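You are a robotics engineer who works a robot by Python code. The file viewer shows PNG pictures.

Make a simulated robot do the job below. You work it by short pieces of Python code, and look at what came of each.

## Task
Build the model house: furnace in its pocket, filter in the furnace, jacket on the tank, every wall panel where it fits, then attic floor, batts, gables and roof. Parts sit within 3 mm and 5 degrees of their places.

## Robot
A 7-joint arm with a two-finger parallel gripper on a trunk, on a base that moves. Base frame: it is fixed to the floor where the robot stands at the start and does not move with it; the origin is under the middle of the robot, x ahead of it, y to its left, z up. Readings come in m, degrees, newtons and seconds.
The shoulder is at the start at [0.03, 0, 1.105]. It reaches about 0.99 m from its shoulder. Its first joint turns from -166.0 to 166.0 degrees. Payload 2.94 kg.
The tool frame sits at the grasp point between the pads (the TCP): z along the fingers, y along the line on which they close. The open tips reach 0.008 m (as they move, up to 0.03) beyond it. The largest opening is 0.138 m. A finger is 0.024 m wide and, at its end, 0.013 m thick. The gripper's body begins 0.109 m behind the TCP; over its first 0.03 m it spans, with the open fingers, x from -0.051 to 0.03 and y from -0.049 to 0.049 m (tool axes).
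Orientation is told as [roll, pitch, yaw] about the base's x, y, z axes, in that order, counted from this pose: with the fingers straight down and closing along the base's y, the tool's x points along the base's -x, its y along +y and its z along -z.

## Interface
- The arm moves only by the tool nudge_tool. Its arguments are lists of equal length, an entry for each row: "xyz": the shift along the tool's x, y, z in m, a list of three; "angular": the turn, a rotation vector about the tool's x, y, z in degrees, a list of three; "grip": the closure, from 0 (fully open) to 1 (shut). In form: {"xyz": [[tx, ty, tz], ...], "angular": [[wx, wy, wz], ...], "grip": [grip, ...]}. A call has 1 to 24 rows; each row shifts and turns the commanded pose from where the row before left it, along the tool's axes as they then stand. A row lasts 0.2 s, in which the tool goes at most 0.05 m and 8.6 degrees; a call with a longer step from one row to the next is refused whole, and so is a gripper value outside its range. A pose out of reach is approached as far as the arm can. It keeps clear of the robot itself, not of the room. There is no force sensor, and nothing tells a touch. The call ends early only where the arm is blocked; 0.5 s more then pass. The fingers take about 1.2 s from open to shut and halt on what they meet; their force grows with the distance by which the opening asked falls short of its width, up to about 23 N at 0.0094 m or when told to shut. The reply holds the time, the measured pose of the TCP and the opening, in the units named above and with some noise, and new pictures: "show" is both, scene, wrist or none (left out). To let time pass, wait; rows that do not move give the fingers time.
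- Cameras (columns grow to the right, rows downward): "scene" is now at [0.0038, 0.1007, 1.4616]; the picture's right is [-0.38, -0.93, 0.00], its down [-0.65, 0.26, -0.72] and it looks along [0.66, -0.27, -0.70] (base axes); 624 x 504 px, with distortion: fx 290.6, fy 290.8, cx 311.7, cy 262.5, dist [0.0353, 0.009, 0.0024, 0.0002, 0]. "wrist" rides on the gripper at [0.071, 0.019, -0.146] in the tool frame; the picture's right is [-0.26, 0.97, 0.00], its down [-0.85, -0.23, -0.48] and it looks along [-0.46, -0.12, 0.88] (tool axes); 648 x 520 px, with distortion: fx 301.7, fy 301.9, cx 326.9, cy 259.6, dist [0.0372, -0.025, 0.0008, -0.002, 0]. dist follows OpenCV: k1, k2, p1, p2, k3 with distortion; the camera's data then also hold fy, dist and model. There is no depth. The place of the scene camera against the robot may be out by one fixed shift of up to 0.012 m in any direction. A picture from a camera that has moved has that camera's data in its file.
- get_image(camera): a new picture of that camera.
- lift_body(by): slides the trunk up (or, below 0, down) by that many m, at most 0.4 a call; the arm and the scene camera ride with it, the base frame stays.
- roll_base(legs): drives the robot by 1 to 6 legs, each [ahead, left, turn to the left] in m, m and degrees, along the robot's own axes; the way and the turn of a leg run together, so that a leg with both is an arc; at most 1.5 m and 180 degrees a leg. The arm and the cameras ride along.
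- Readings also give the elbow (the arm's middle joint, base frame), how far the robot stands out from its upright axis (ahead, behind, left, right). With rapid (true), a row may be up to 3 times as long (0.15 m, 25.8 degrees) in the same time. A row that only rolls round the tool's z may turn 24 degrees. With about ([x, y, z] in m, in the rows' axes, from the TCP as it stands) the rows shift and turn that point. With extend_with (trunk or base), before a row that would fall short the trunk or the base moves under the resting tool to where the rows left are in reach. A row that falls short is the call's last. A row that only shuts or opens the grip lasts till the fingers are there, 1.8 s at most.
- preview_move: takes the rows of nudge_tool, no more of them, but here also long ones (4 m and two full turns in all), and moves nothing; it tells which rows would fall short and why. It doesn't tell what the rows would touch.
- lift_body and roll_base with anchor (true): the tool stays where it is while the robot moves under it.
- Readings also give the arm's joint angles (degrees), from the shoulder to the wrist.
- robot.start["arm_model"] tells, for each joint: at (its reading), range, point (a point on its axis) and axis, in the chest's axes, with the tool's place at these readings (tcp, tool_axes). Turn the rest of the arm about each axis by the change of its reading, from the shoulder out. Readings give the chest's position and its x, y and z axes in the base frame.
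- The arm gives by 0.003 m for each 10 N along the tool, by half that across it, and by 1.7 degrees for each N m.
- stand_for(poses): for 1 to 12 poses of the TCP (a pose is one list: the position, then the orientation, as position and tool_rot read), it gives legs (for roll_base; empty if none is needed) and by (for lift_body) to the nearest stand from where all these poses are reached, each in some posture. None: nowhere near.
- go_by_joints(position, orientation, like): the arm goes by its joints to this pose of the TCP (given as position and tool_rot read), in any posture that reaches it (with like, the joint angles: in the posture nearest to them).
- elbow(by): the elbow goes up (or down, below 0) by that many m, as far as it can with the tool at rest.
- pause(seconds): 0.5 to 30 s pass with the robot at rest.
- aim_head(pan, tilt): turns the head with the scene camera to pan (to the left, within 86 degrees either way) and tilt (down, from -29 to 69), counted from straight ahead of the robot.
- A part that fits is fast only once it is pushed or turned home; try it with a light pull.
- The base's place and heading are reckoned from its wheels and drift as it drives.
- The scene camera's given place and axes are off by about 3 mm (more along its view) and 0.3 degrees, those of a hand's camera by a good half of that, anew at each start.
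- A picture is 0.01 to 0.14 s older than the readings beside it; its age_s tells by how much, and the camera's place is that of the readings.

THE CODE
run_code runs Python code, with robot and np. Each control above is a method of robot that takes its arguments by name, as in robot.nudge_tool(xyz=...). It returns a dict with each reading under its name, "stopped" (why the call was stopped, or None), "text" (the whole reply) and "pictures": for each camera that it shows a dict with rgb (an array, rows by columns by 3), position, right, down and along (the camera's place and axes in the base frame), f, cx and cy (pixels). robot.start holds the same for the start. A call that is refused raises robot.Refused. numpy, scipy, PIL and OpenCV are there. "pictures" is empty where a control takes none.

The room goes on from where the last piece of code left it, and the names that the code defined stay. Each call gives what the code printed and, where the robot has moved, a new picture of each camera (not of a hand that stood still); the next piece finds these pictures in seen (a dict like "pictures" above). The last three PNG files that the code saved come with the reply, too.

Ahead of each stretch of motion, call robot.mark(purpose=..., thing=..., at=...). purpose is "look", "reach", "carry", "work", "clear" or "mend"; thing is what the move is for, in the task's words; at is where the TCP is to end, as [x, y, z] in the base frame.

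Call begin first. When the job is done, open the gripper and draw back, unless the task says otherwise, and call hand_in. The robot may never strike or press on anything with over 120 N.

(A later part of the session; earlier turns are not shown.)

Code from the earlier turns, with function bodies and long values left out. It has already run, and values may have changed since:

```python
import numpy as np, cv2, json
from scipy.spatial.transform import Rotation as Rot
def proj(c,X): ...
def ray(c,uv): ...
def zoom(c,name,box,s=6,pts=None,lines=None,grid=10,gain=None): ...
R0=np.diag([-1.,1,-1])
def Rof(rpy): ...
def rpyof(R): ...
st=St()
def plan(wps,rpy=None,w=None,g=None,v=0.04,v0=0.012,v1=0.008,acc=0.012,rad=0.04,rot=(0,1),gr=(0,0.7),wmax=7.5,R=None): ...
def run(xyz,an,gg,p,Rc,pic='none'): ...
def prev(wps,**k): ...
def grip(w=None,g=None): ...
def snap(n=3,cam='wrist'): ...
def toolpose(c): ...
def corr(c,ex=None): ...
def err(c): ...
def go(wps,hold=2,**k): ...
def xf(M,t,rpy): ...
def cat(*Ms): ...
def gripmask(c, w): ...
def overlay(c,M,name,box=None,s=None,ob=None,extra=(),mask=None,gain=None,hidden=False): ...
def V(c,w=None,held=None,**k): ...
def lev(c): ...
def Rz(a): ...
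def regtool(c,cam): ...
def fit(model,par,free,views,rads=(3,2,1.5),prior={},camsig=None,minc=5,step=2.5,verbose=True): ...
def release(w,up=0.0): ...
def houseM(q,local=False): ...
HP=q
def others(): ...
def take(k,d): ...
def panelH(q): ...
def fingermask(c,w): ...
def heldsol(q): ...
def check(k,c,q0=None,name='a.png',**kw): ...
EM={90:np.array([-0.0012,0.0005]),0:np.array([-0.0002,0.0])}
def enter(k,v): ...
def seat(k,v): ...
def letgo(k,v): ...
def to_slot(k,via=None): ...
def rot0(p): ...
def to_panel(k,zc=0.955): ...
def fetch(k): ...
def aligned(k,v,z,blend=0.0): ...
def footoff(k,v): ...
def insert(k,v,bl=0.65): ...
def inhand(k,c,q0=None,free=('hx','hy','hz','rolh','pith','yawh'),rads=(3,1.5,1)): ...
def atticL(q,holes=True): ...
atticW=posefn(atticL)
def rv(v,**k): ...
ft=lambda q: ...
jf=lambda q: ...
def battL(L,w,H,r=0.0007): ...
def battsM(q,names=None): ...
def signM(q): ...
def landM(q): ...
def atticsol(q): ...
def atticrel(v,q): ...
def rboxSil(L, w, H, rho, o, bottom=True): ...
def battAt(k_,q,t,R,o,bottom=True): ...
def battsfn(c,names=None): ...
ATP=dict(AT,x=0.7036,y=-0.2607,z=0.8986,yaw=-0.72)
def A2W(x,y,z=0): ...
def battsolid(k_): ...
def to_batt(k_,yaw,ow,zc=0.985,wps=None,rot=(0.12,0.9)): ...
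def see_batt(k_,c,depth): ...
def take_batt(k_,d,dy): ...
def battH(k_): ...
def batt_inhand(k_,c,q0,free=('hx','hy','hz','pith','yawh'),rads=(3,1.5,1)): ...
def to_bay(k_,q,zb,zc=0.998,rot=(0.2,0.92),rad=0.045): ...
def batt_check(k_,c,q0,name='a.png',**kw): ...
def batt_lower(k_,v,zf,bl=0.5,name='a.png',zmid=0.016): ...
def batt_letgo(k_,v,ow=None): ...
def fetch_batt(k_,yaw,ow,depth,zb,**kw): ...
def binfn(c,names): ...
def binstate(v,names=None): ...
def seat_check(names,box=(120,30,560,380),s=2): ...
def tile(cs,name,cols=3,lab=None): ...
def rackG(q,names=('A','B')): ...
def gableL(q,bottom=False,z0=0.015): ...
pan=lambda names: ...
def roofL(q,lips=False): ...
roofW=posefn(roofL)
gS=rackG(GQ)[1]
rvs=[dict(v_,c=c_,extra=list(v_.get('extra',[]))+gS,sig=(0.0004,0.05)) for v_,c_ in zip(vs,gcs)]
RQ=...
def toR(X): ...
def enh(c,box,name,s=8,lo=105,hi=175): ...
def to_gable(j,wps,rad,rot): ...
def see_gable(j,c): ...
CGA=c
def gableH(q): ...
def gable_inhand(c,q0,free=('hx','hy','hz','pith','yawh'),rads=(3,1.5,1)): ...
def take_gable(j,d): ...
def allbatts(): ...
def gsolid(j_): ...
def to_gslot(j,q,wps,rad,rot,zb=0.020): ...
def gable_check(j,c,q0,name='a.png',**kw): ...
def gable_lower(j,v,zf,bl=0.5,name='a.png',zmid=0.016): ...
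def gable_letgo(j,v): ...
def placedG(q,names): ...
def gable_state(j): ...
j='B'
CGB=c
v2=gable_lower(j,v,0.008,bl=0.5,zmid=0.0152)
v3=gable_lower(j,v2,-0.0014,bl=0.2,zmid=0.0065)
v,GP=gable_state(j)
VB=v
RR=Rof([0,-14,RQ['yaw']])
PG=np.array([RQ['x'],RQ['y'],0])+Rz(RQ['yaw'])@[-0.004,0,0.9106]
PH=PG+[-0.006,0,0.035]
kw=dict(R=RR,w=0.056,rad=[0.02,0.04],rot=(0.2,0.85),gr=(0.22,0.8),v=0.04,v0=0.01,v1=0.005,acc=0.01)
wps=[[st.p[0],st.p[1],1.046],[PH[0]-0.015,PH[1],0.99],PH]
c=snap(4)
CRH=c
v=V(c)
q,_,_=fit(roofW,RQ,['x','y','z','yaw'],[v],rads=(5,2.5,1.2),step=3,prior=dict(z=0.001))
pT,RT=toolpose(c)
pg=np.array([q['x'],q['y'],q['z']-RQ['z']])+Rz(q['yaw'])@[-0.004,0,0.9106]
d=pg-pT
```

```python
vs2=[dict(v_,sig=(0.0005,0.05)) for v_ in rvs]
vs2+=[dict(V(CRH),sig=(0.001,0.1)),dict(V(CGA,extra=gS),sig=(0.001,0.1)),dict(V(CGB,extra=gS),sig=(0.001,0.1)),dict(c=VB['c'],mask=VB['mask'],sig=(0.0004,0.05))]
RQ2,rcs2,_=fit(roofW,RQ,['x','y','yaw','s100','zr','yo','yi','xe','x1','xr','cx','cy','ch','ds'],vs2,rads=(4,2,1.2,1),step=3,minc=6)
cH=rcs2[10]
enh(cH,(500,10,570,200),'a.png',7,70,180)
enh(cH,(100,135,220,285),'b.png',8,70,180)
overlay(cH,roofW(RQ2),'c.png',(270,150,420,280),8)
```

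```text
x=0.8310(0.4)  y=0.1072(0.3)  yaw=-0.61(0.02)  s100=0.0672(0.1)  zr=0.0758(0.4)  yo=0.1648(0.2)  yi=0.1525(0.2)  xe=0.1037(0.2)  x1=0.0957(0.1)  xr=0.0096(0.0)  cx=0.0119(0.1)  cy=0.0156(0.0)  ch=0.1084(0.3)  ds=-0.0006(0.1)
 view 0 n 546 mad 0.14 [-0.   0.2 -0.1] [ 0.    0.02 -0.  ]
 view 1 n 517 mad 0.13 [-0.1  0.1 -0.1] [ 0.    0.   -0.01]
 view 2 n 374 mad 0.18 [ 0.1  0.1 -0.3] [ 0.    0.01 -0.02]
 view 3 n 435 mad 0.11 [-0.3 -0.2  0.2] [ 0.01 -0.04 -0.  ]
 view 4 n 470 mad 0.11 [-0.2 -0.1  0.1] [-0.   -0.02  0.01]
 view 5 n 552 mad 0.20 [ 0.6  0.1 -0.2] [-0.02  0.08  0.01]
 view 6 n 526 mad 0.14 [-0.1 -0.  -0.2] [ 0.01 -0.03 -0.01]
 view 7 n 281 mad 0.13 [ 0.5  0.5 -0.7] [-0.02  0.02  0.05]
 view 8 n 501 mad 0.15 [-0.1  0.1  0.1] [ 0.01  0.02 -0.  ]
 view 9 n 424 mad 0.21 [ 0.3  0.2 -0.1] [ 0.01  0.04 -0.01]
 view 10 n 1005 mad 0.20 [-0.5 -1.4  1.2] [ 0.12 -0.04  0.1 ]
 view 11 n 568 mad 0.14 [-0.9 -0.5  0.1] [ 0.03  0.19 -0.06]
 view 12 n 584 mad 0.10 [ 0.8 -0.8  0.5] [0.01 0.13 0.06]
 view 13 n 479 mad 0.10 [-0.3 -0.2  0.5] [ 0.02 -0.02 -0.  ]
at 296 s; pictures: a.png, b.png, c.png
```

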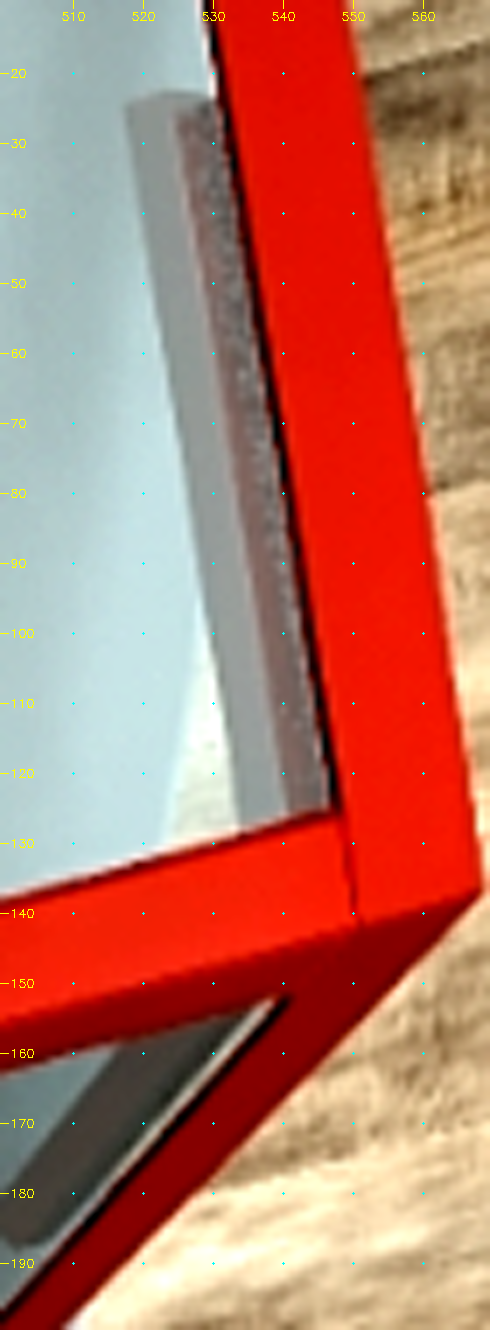

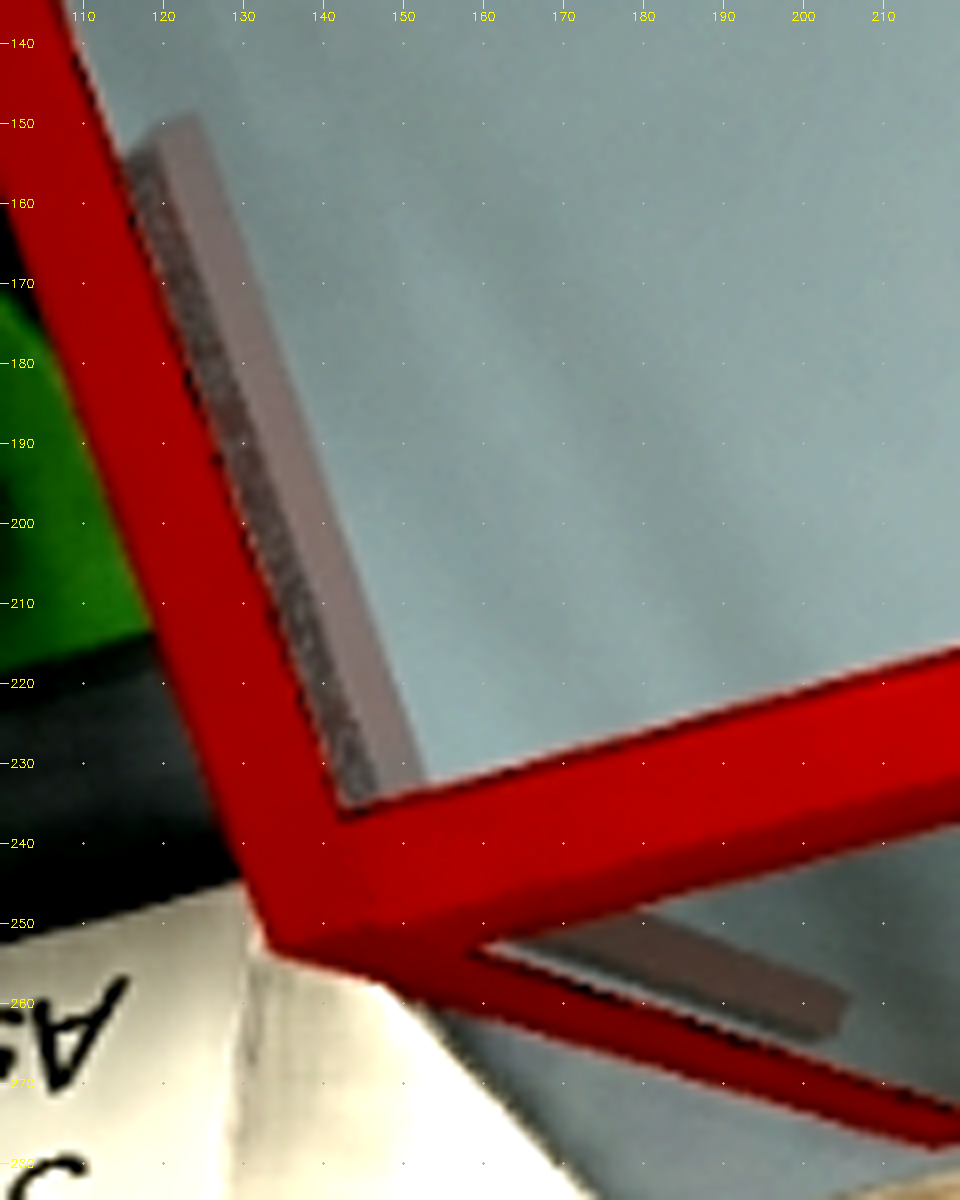

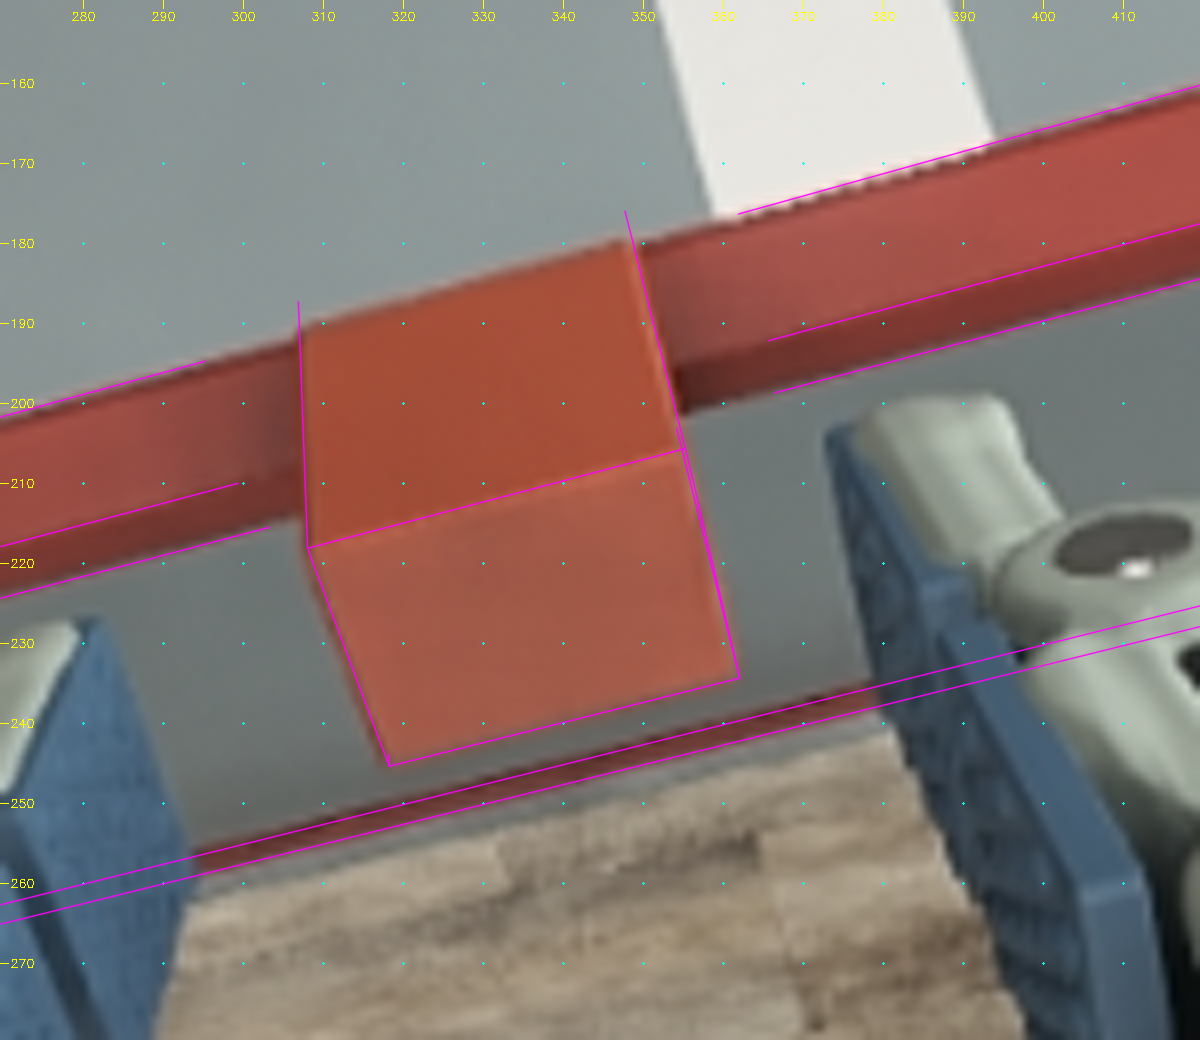

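```python
RQ=RQ2
def onRy(c,uv,yl):
    o=toR(c['position']); dd=ray(c,uv)@Rz(RQ['yaw']); return o+dd*(yl-o[1])/dd[1]
for nm,uv,yl in (('Lbot',(123.7,148.7),-.151),('Ltop',(118.5,151.5),-.151),('Rbot',(517.3,24),.151),('Rtop',(523.3,22.3),.151),('Lbot far',(206,259.5),-.151),('Ltop far',(203.5,264),-.151)):
    X=onRy(cH,uv,yl); print(nm,X.round(4),'apex-equivalent %.4f'%(X[2]+abs(X[0])*0.6667))
pT,Rl=regtool(CRH,cH); print(pT,rpyof(Rl@R0))
pg=np.array([RQ['x'],RQ['y'],0])+Rz(RQ['yaw'])@[-0.004,0,0.9106]
d=pg-pT; print(d*1000)
d[1]-=0.0007; d[2]-=0.0005
go([st.p+d],v=0.014,v0=0.008,v1=0.004,acc=0.006,hold=2)
c=snap(3); err(c)
def roofH(q): return xf(roofL(RQ),[q['hx'],q['hy'],q['hz']],[q['rolh'],q['pith'],q['yawh']])
def rh0(p,Rl,pr,yaw):
    t=Rl.T@(np.array(pr)-p); e=Rot.from_matrix(Rl.T@Rz(yaw)).as_euler('xyz',degrees=True)
    return dict(hx=t[0],hy=t[1],hz=t[2],rolh=e[0],pith=e[1],yawh=e[2])
def roof_inhand(c,q0,rads=(3,1.5,1)):
    q,_,_=fit(roofH,q0,['hx','hy','hz','rolh','pith','yawh'],[dict(c=lev(c),mask=gripmask(c,c['read'][2]))],rads=rads,step=3,minc=6,prior=dict(rolh=2,pith=2,yawh=2))
    return q
pT,RT=toolpose(c); qh=roof_inhand(c,rh0(pT,RT@R0.T,[RQ['x'],RQ['y'],RQ['z']],RQ['yaw']),rads=(5,2,1.2))
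Rh=Rot.from_euler('xyz',[qh['rolh'],qh['pith'],qh['yawh']],degrees=True).as_matrix()
print('TCP in roof frame',(-Rh.T@[qh['hx'],qh['hy'],qh['hz']]).round(4))
```

```text
Lbot [-0.0616 -0.151   0.021 ] apex-equivalent 0.0621
Ltop [-0.0625 -0.151   0.0288] apex-equivalent 0.0705
Rbot [-0.0617  0.151   0.0202] apex-equivalent 0.0614
Rtop [-0.0633  0.151   0.0274] apex-equivalent 0.0695
Lbot far [ 0.0627 -0.151   0.0213] apex-equivalent 0.0631
Ltop far [ 0.0614 -0.151   0.0297] apex-equivalent 0.0706
[0.82030966 0.10505576 0.94673212] [  0.26087957 -14.00432704  -0.85900707]
[  6.7395542    2.17696933 -36.13211686]
rows 7
t 297.8 pos [0.8256, 0.1073, 0.9093] rot [0.0, -14.0, -0.9] w 0.0559 stop None | cmd [0.8268 0.1074 0.909 ] [ -0.   -14.    -0.59] q [-45.8, 61.1, -26.2, 51.0, 17.2, 59.6, 28.3] chest [0.1851, -0.2735, 1.1052]
tool [0.8271 0.1062 0.9095] [  0.09 -14.    -0.85] err mm [ 0.3 -1.2  0.5] deg [ 0.09 -0.01 -0.24]
hx=-0.0228(0.0)  hy=0.0005(0.0)  hz=-0.1089(0.0)  rolh=-0.21(0.03)  pith=14.02(0.04)  yawh=0.17(0.02)
 view 0 n 1004 mad 0.20
TCP in roof frame [-0.0042 -0.001   0.1112]
at 298 s; pictures: scene, wrist
```

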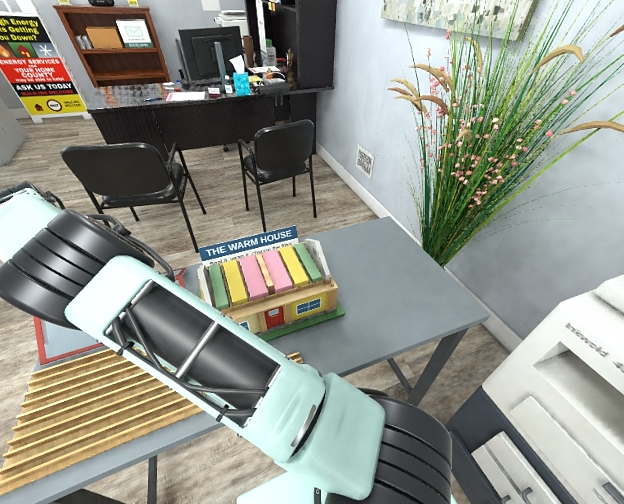

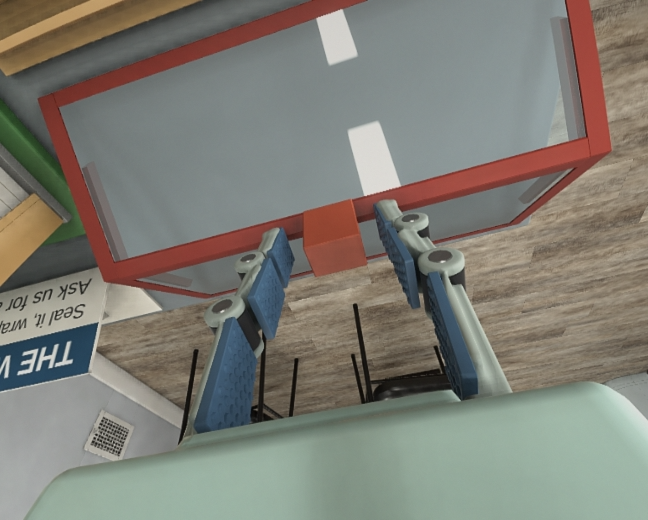

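```python
r=grip(g=1.0); assert 0.028<r['width']<0.035
cRG=snap(3); qh=roof_inhand(cRG,qh)
def RhOf(q): return Rot.from_euler('xyz',[q['rolh'],q['pith'],q['yawh']],degrees=True).as_matrix()
print('TCP in roof frame',(-RhOf(qh).T@[qh['hx'],qh['hy'],qh['hz']]).round(4))
ZF=0.080-0.070   # roof origin above attic floor when seated
def roof_tool(q,dz,y=0.0,R=None):
    Rl=(R if R is not None else st.R)@R0.T
    return A2W(0,y,ZF+dz)-Rl@np.array([q['hx'],q['hy'],q['hz']])
RT_=Rz(ATP['yaw'])@RhOf(qh).T@R0; print(rpyof(RT_),rpyof(st.R))
pf=roof_tool(qh,0); print(pf)
wp=[st.p+[0,0,0.05],roof_tool(qh,0.038,0.355),roof_tool(qh,0.038,0),roof_tool(qh,0.017,0)]
print(np.round(wp,4))
kw=dict(rad=[0.025,0.03,0.018],v=0.034,v0=0.005,v1=0.003,acc=0.006)
xyz,an,gg,_,_=plan(wp,**kw); P=st.p+np.cumsum(np.array(xyz)@st.R.T,0); print(np.round(P,3))
prev(wp,**kw)
```

```text
t 298.9 pos [0.8256, 0.1075, 0.9095] rot [0.0, -14.0, -0.8] w 0.0319 stop None | cmd [0.8268 0.1074 0.909 ] [ -0.   -14.    -0.59] q [-45.9, 61.1, -26.2, 51.1, 17.2, 59.5, 28.3] chest [0.185, -0.2735, 1.1052]
hx=-0.0229(0.0)  hy=-0.0006(0.1)  hz=-0.1089(0.1)  rolh=-0.13(0.05)  pith=14.06(0.04)  yawh=0.16(0.03)
 view 0 n 986 mad 0.20
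TCP in roof frame [-0.0042  0.0003  0.1113]
[  0.17319078 -14.06068504  -0.91733991] [-1.49088501e-15 -1.40000000e+01 -5.89589957e-01]
[ 0.69949974 -0.26000885  1.02442858]
[[ 0.8268  0.1074  0.959 ]
 [ 0.704   0.095   1.0624]
 [ 0.6995 -0.26    1.0624]
 [ 0.6995 -0.26    1.0414]]
[[ 0.827  0.107  0.914]
 [ 0.827  0.107  0.925]
 [ 0.826  0.107  0.942]
 [ 0.818  0.107  0.963]
 [ 0.798  0.104  0.983]
 [ 0.772  0.102  1.005]
 [ 0.746  0.099  1.027]
 [ 0.72   0.096  1.049]
 [ 0.704  0.072  1.062]
 [ 0.703  0.038  1.062]
 [ 0.703  0.004  1.062]
 [ 0.702 -0.03   1.062]
 [ 0.702 -0.064  1.062]
 [ 0.702 -0.098  1.062]
 [ 0.701 -0.132  1.062]
 [ 0.701 -0.166  1.062]
 [ 0.7   -0.199  1.062]
 [ 0.7   -0.226  1.062]
 [ 0.7   -0.247  1.062]
 [ 0.7   -0.259  1.053]
 [ 0.699 -0.26   1.044]
 [ 0.699 -0.26   1.041]]
rows 22
every row is in reach
at 299 s; pictures: scene, wrist
```

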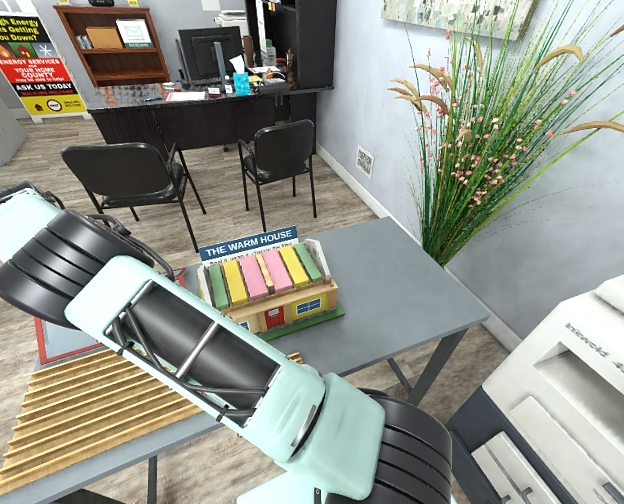

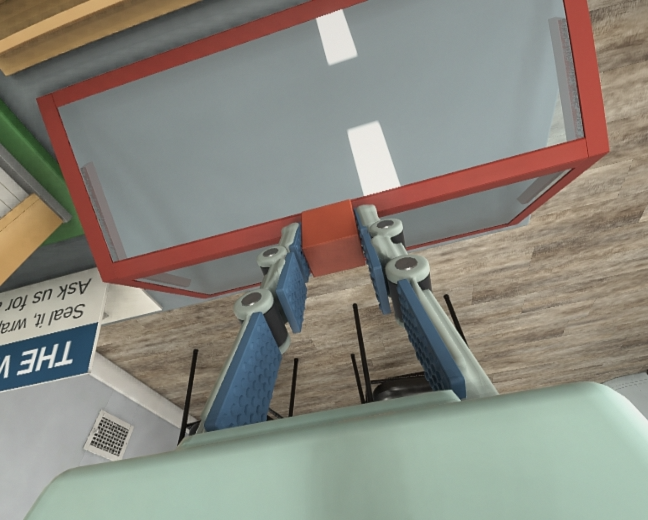

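```python
RC=Rof([0.1,-14.05,-0.85])
robot.mark(purpose="carry",thing="roof",at=pf.tolist())
go([st.p+[0,0,0.05],roof_tool(qh,0.038,0.35,RC)],R=RC,rad=[0.025],rot=(0.3,0.9),v=0.034,v0=0.005,v1=0.008,acc=0.006,hold=1)
c=snap(3); err(c); q1=roof_inhand(c,qh); CR1=c
pT,RT=toolpose(c); Rl=RT@R0.T
print('roof origin in attic frame',((pT+Rl@[q1['hx'],q1['hy'],q1['hz']]-A2W(0,0,ZF))@Rz(ATP['yaw'])*1000).round(1),Rot.from_matrix(Rl@RhOf(q1)).as_euler('xyz',degrees=True).round(2))
```

```text
rows 12
t 301.5 pos [0.7044, 0.0891, 1.0629] rot [0.0, -14.0, -0.8] w 0.0319 stop None | cmd [0.7038 0.0898 1.0624] [  0.1  -14.05  -0.85] q [-61.6, 34.0, -32.8, 76.3, 10.7, 62.9, 32.0] chest [0.1858, -0.2731, 1.105]
tool [0.7035 0.0883 1.0639] [  0.12 -13.99  -0.85] err mm [-0.3 -1.5  1.5] deg [0.02 0.06 0.01]
hx=-0.0230(0.0)  hy=-0.0007(0.1)  hz=-0.1090(0.0)  rolh=-0.14(0.05)  pith=14.09(0.04)  yawh=0.15(0.03)
 view 0 n 958 mad 0.19
roof origin in attic frame [ -0.4 348.5  39.5] [-0.06  0.11 -0.68]
at 302 s; pictures: scene, wrist
```

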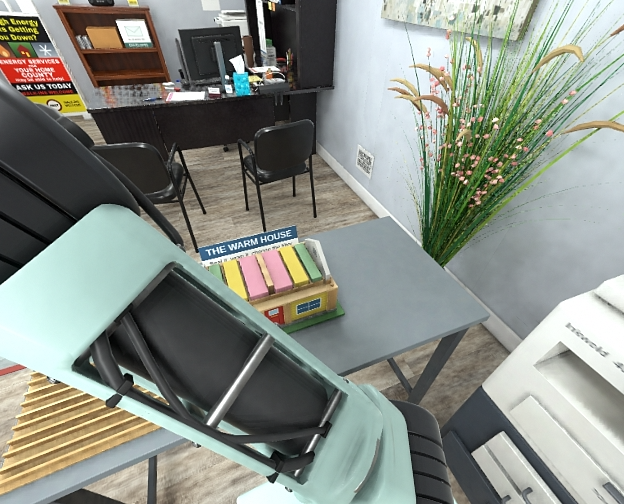

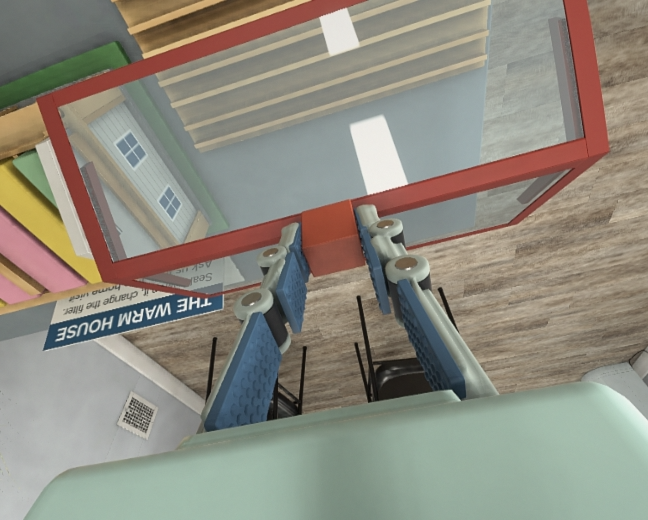

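```python
qh=q1
e0=np.array([0.0003,0.0005,0.0007])
go([roof_tool(qh,0.038,0)-e0,roof_tool(qh,0.018,0)-e0],rad=[0.018],v=0.036,v0=0.01,v1=0.003,acc=0.007,hold=3)
c=snap(5); err(c); CR2=c
def roofmask(c,q):
    m=fingermask(c,c['read'][2])|gripmask(c,c['read'][2]); lv=lev(c); R=RhOf(q); t=np.array([q['hx'],q['hy'],q['hz']])
    s=RQ['s100']*10; Z=lambda x:RQ['zr']-s*abs(x); e=0.0012
    def fill(x0,x1,y0,y1,d0=0.001,d1=-0.003):
        n=8
        for i in range(n):
            xs=(x0,x1) if abs(y1-y0)>abs(x1-x0) else (x0+(x1-x0)*i/n,x0+(x1-x0)*(i+1)/n)
            ys=(y0+(y1-y0)*i/n,y0+(y1-y0)*(i+1)/n) if abs(y1-y0)>abs(x1-x0) else (y0,y1)
            P=np.array([[x,y,Z(x)+d_] for x in xs for y in ys for d_ in(d0,d1)])@R.T+t
            cv2.fillConvexPoly(m,cv2.convexHull(proj(lv,P).astype(np.int32)),1)
    for a in(-1,1):
        fill(0,a*(RQ['xr']+e),-RQ['yo'],RQ['yo']); fill(a*(RQ['x1']-e),a*(RQ['xe']+0.003),-RQ['yo'],RQ['yo'])
        for b in(-1,1):
            fill(0,a*RQ['xe'],b*(RQ['yi']-e),b*(RQ['yo']+e)); fill(0,a*0.064,b*0.1505,b*0.156,-0.004,-0.0145)
    cv2.fillConvexPoly(m,cv2.convexHull(proj(lv,roofL(RQ)[1][0]@R.T+t).astype(np.int32)),1)
    return cv2.dilate(m,np.ones((3,3),np.uint8))
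def houseAll(q): return cat(atticW(ATP),placedG(GP,'AB'))
def roof_check(c,q0,name='a.png'):
    q=roof_inhand(c,q0); m=roofmask(c,q); cc_=corr(c)
    hm=houseM(HP); M=lambda p_: cat(houseAll(p_),hm)
    _,cs,ob=fit(M,{},[],[dict(c=cc_,mask=m,extra=allbatts()+others(),sig=(0.002,0.1))],rads=(3,2,1.2),minc=3,step=2)
    p,Rl=regtool(c,cs[0]); Rr=Rl@RhOf(q); org=p+Rl@[q['hx'],q['hy'],q['hz']]
    top=org+Rr@[0,0,0.05]; off=(top-A2W(0,0,ZF+0.05))@Rz(ATP['yaw']); eu=Rot.from_matrix(Rz(ATP['yaw']).T@Rr).as_euler('xyz',degrees=True)
    v=dict(c=cs[0],p=p,Rl=Rl,q=q,off=off,eu=eu,e=p-c['cmd'][0],mask=m)
    print(' roof off seat mm',(off*1000).round(1),'rpy',eu.round(2),'tool vs cmd',(v['e']*1000).round(1))
    if name:
        im=dict(cs[0]); overlay(im,M({}),name,(0,0,648,360),2.4,extra=allbatts()+others())
    return v
v=roof_check(c,qh)
```

```text
rows 18
t 305.2 pos [0.6983, -0.26, 1.0436] rot [0.0, -13.9, -0.8] w 0.0319 stop None | cmd [ 0.6991 -0.2607  1.0417] [  0.1  -14.05  -0.85] q [-36.9, 13.0, -39.7, 109.6, 11.6, 46.8, -7.3] chest [0.1859, -0.2732, 1.1055]
tool [ 0.6994 -0.2597  1.0417] [  0.17 -13.89  -0.88] err mm [ 0.3  1.  -0.1] deg [ 0.07  0.16 -0.02]
hx=-0.0229(0.0)  hy=-0.0007(0.1)  hz=-0.1089(0.0)  rolh=-0.15(0.05)  pith=14.08(0.04)  yawh=0.13(0.03)
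 view 0 n 986 mad 0.24
 view 0 n 931 mad 0.21 [ 0.1 -0.4  1.7] [ 0.1  -0.03  0.05]
 roof off seat mm [ 0.   0.7 18.9] rpy [0.08 0.16 0.05] tool vs cmd [0.4 0.9 1.6]
at 305 s; pictures: scene, wrist, a.png
```

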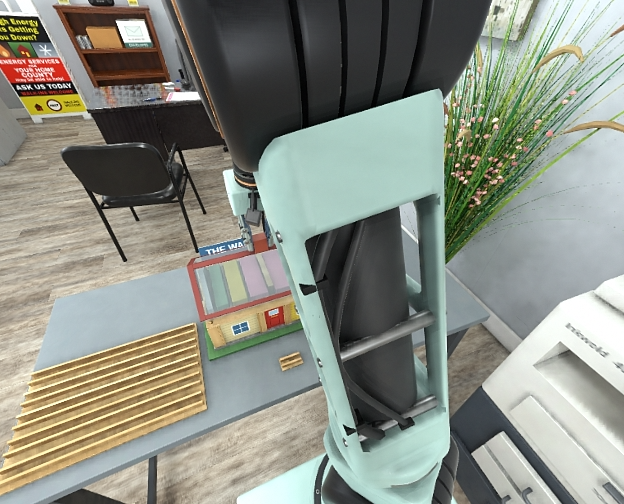

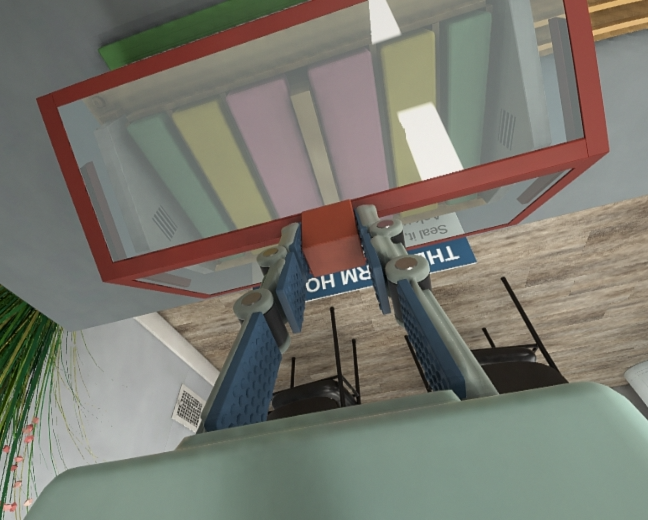

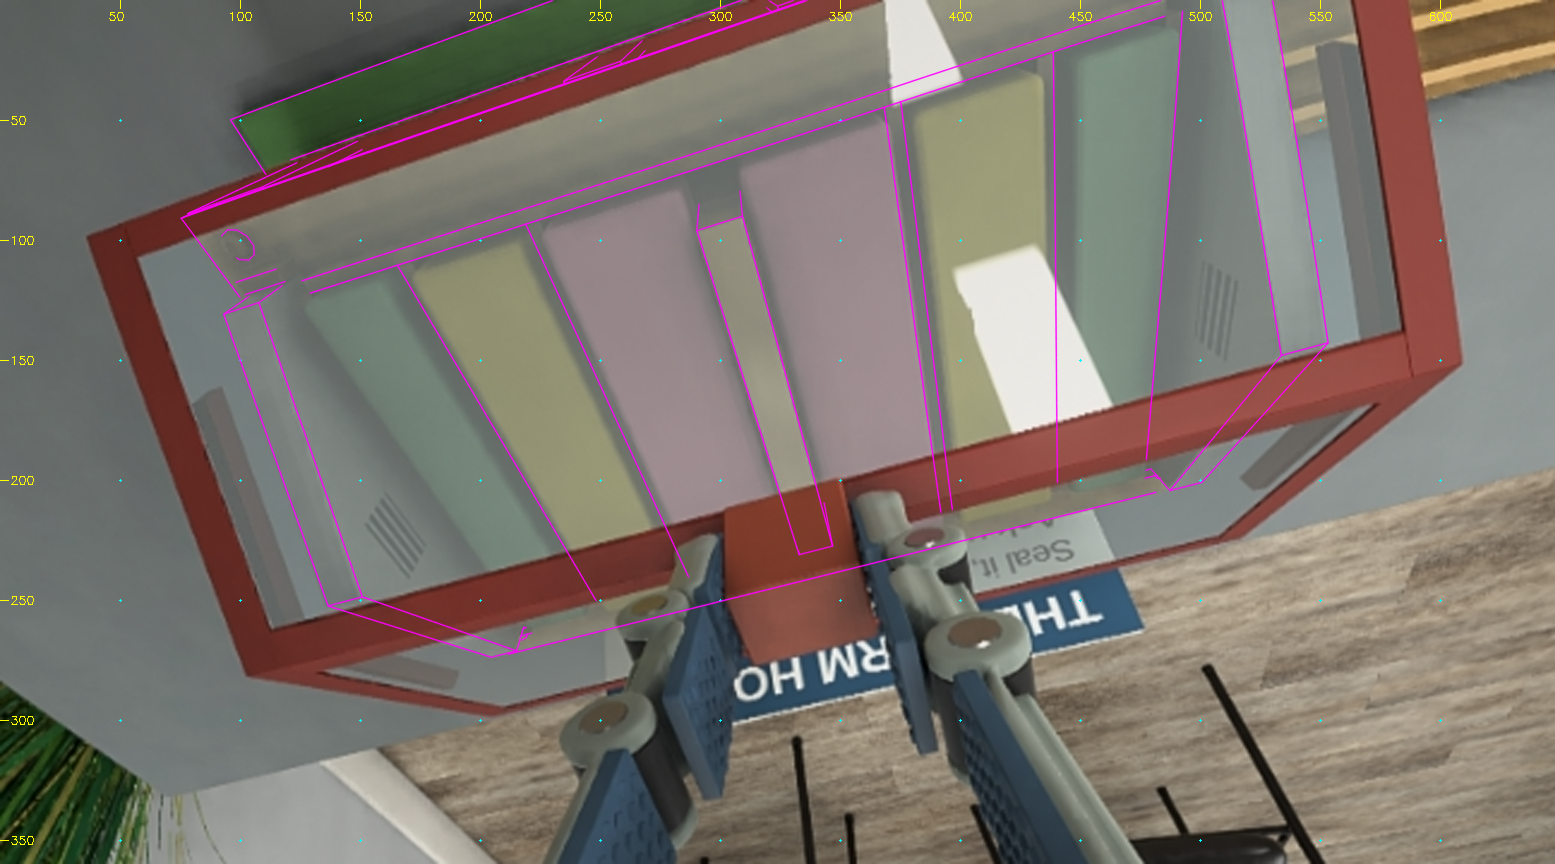

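```python
def roof_lower(v,zf,step=0.003):
    d=-Rz(ATP['yaw'])@v['off']; d[:2]*=0.9; d[2]=zf-v['off'][2]
    n=int(np.ceil(abs(d[2])/step)); n1=min(2,n); rows=[]
    for i in range(n): rows.append((st.R.T@np.r_[d[:2]/n1*(i<n1),d[2]/n]).tolist())
    rows+=[[0,0,0]]*2
    run(rows,[[0,0,0]]*len(rows),[st.g]*len(rows),st.p+d,st.R)
    c=snap(4); err(c); return roof_check(c,v['q'])
v2=roof_lower(v,0.004)
```

```text
t 306.9 pos [0.6991, -0.2597, 1.0284] rot [0.0, -13.9, -0.8] w 0.0319 stop None | cmd [ 0.6991 -0.2612  1.0268] [  0.1  -14.05  -0.85] q [-38.3, 14.7, -41.8, 111.0, 14.3, 44.6, -9.6] chest [0.1844, -0.2729, 1.1047]
tool [ 0.6988 -0.2597  1.027 ] [  0.09 -13.92  -0.81] err mm [-0.3  1.5  0.2] deg [-0.01  0.13  0.04]
hx=-0.0230(0.0)  hy=-0.0007(0.1)  hz=-0.1090(0.0)  rolh=-0.15(0.05)  pith=14.10(0.04)  yawh=0.13(0.03)
 view 0 n 997 mad 0.22
 view 0 n 977 mad 0.16 [ 0.4 -0.7  1.3] [ 0.06 -0.03 -0.05]
 roof off seat mm [-0.3 -0.1  3.9] rpy [-0.02  0.15  0.01] tool vs cmd [0.1 0.8 1.5]
at 307 s; pictures: scene, wrist, a.png
```

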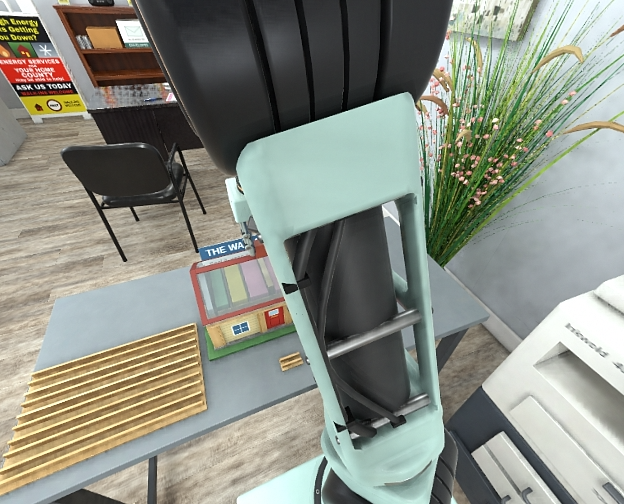

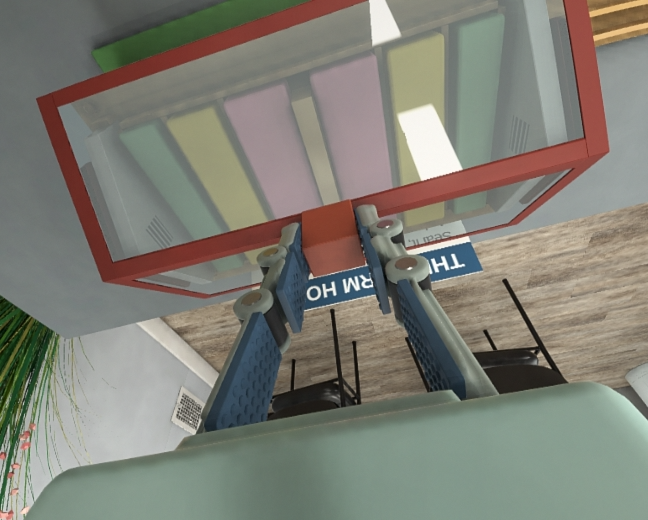

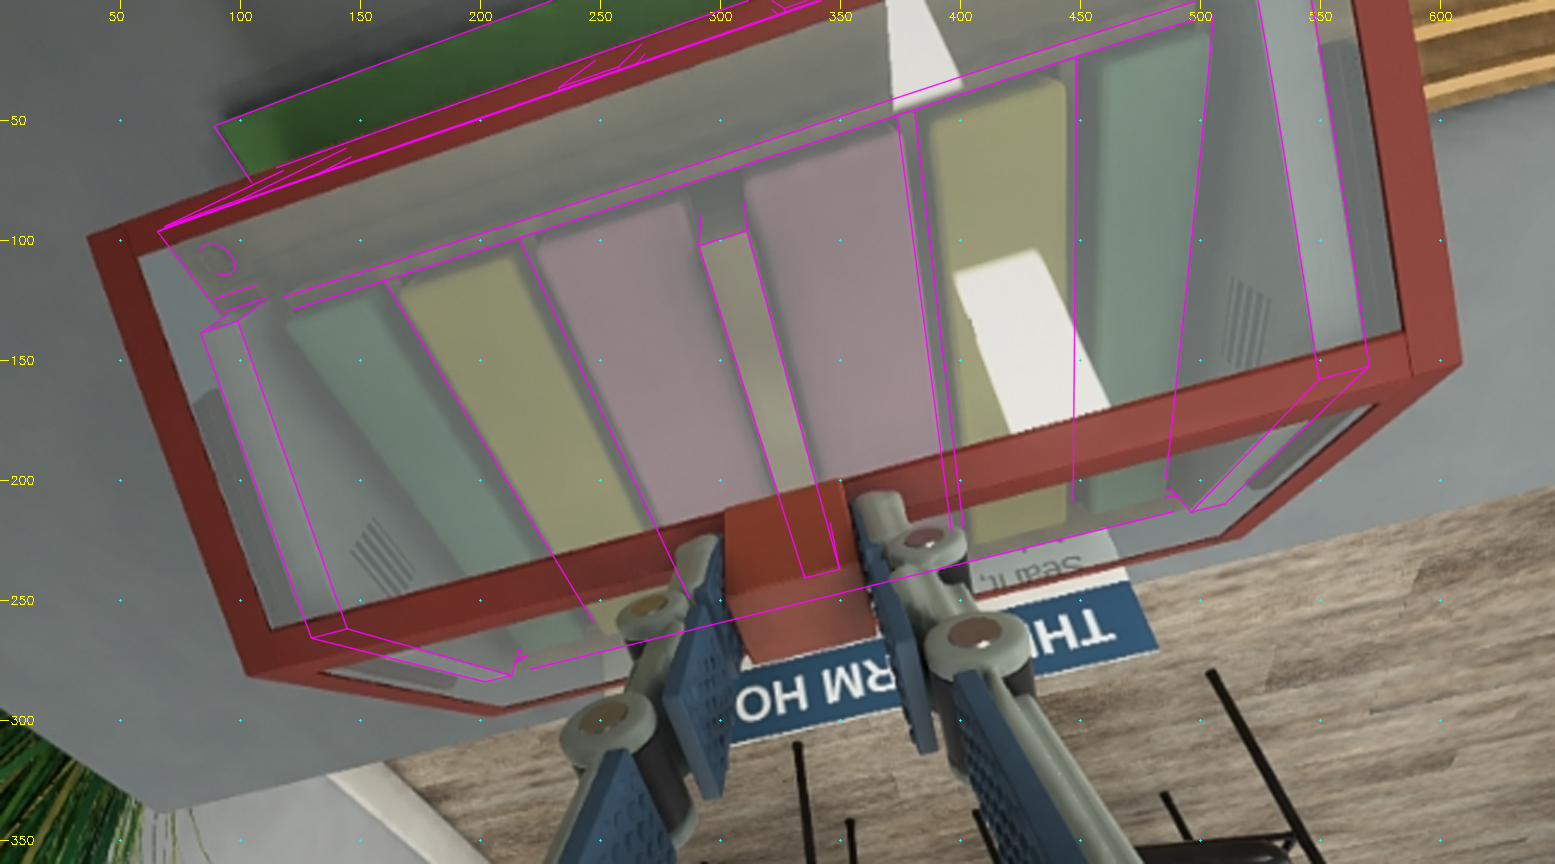

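```python
v3=roof_lower(v2,-0.0015,step=0.002)
```

```text
t 307.9 pos [0.6998, -0.2614, 1.0241] rot [0.0, -13.9, -0.9] w 0.0319 stop None | cmd [ 0.6993 -0.2611  1.0214] [  0.1  -14.05  -0.85] q [-38.0, 15.2, -41.6, 111.2, 14.7, 44.1, -9.9] chest [0.184, -0.273, 1.1047]
tool [ 0.699  -0.261   1.0237] [  0.09 -13.89  -0.8 ] err mm [-0.3  0.1  2.2] deg [-0.01  0.16  0.04]
hx=-0.0230(0.0)  hy=-0.0006(0.1)  hz=-0.1089(0.0)  rolh=-0.14(0.05)  pith=14.12(0.04)  yawh=0.13(0.03)
 view 0 n 999 mad 0.21
 view 0 n 989 mad 0.17 [0.4 0.5 0.8] [ 0.12 -0.03 -0.05]
 roof off seat mm [-0.1 -0.1  0.1] rpy [0.03 0.21 0.01] tool vs cmd [0.1 0.7 3.1]
at 308 s; pictures: scene, wrist, a.png
```

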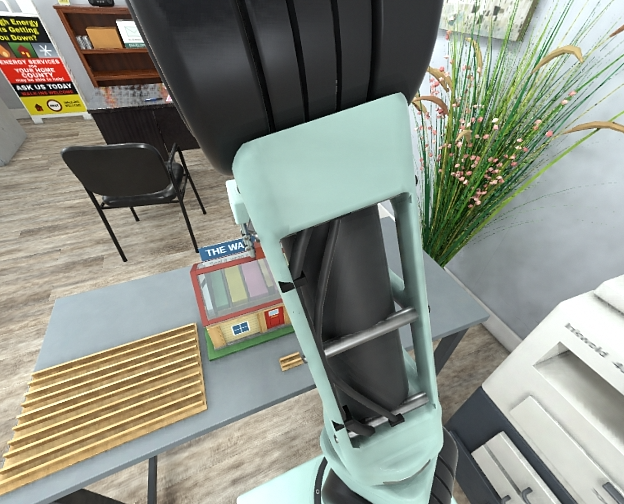

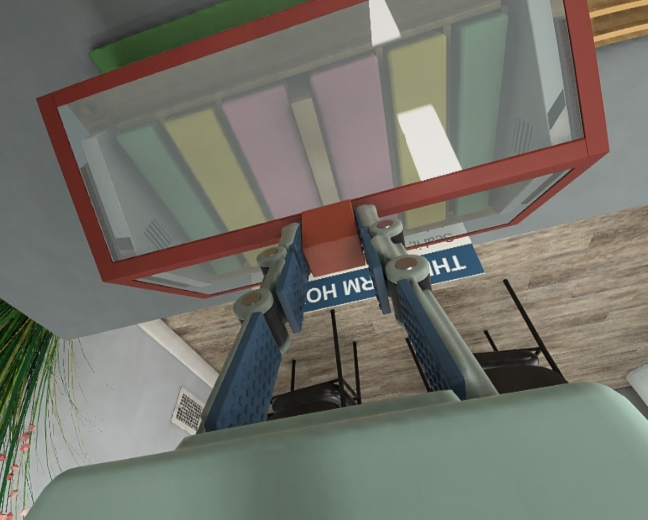

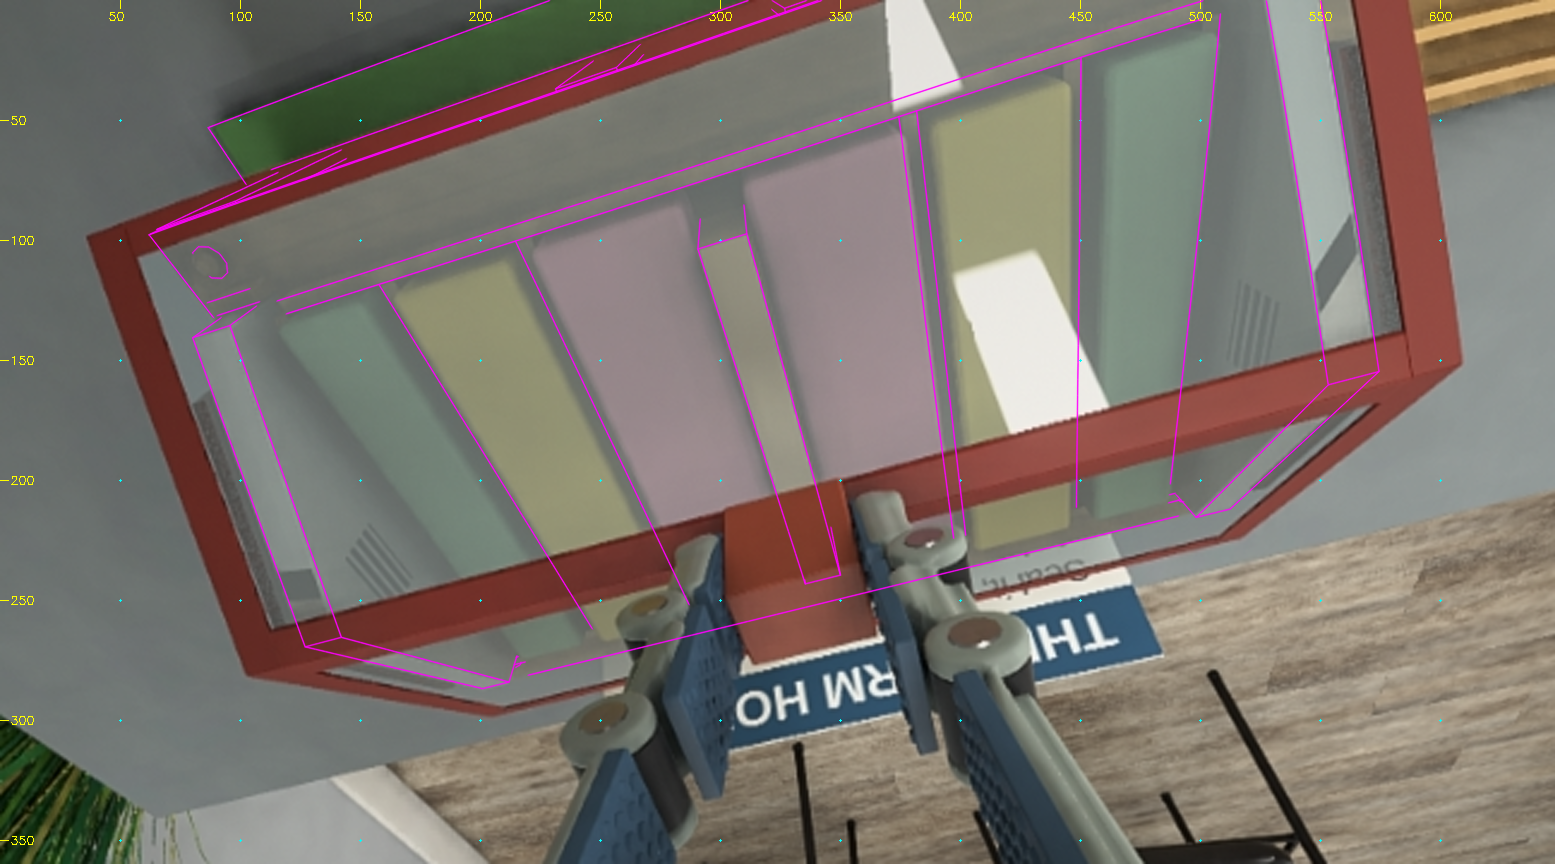

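```python
END=np.array([0.56,-0.29,1.10])
robot.mark(purpose="clear",thing="roof",at=END.tolist())
release(0.056)
go([st.p+[-0.01,0,0.07],END],w=0.09,gr=(0.35,0.95),rad=[0.025],v=0.036,v0=0.008,v1=0.008,acc=0.009,hold=1)
c=snap(5); err(c); CF=c
cS=snap(3,'scene')
zoom(c,'a.png',(100,20,560,360),3,grid=0)
zoom(cS,'b.png',(160,190,380,390),5,grid=0)
```

```text
t 308.7 pos [0.6992, -0.2604, 1.0233] rot [0.0, -13.9, -0.8] w 0.0556 stop None | cmd [ 0.6993 -0.2611  1.0214] [  0.1  -14.05  -0.85] q [-37.9, 15.3, -41.5, 111.3, 14.8, 44.0, -10.0] chest [0.1841, -0.273, 1.1047]
rows 10
t 311.2 pos [0.5588, -0.2894, 1.1012] rot [-0.1, -14.0, -0.8] w 0.0899 stop None | cmd [ 0.56 -0.29  1.1 ] [  0.1  -14.05  -0.85] q [-42.6, -19.5, -36.3, 126.2, -15.9, 56.4, 14.5] chest [0.1841, -0.273, 1.1043]
tool [ 0.56   -0.2893  1.1016] [ -0.02 -14.    -0.71] err mm [-0.   0.7  1.6] deg [-0.11  0.05  0.11]
at 311 s; pictures: scene, wrist, a.png, b.png
```

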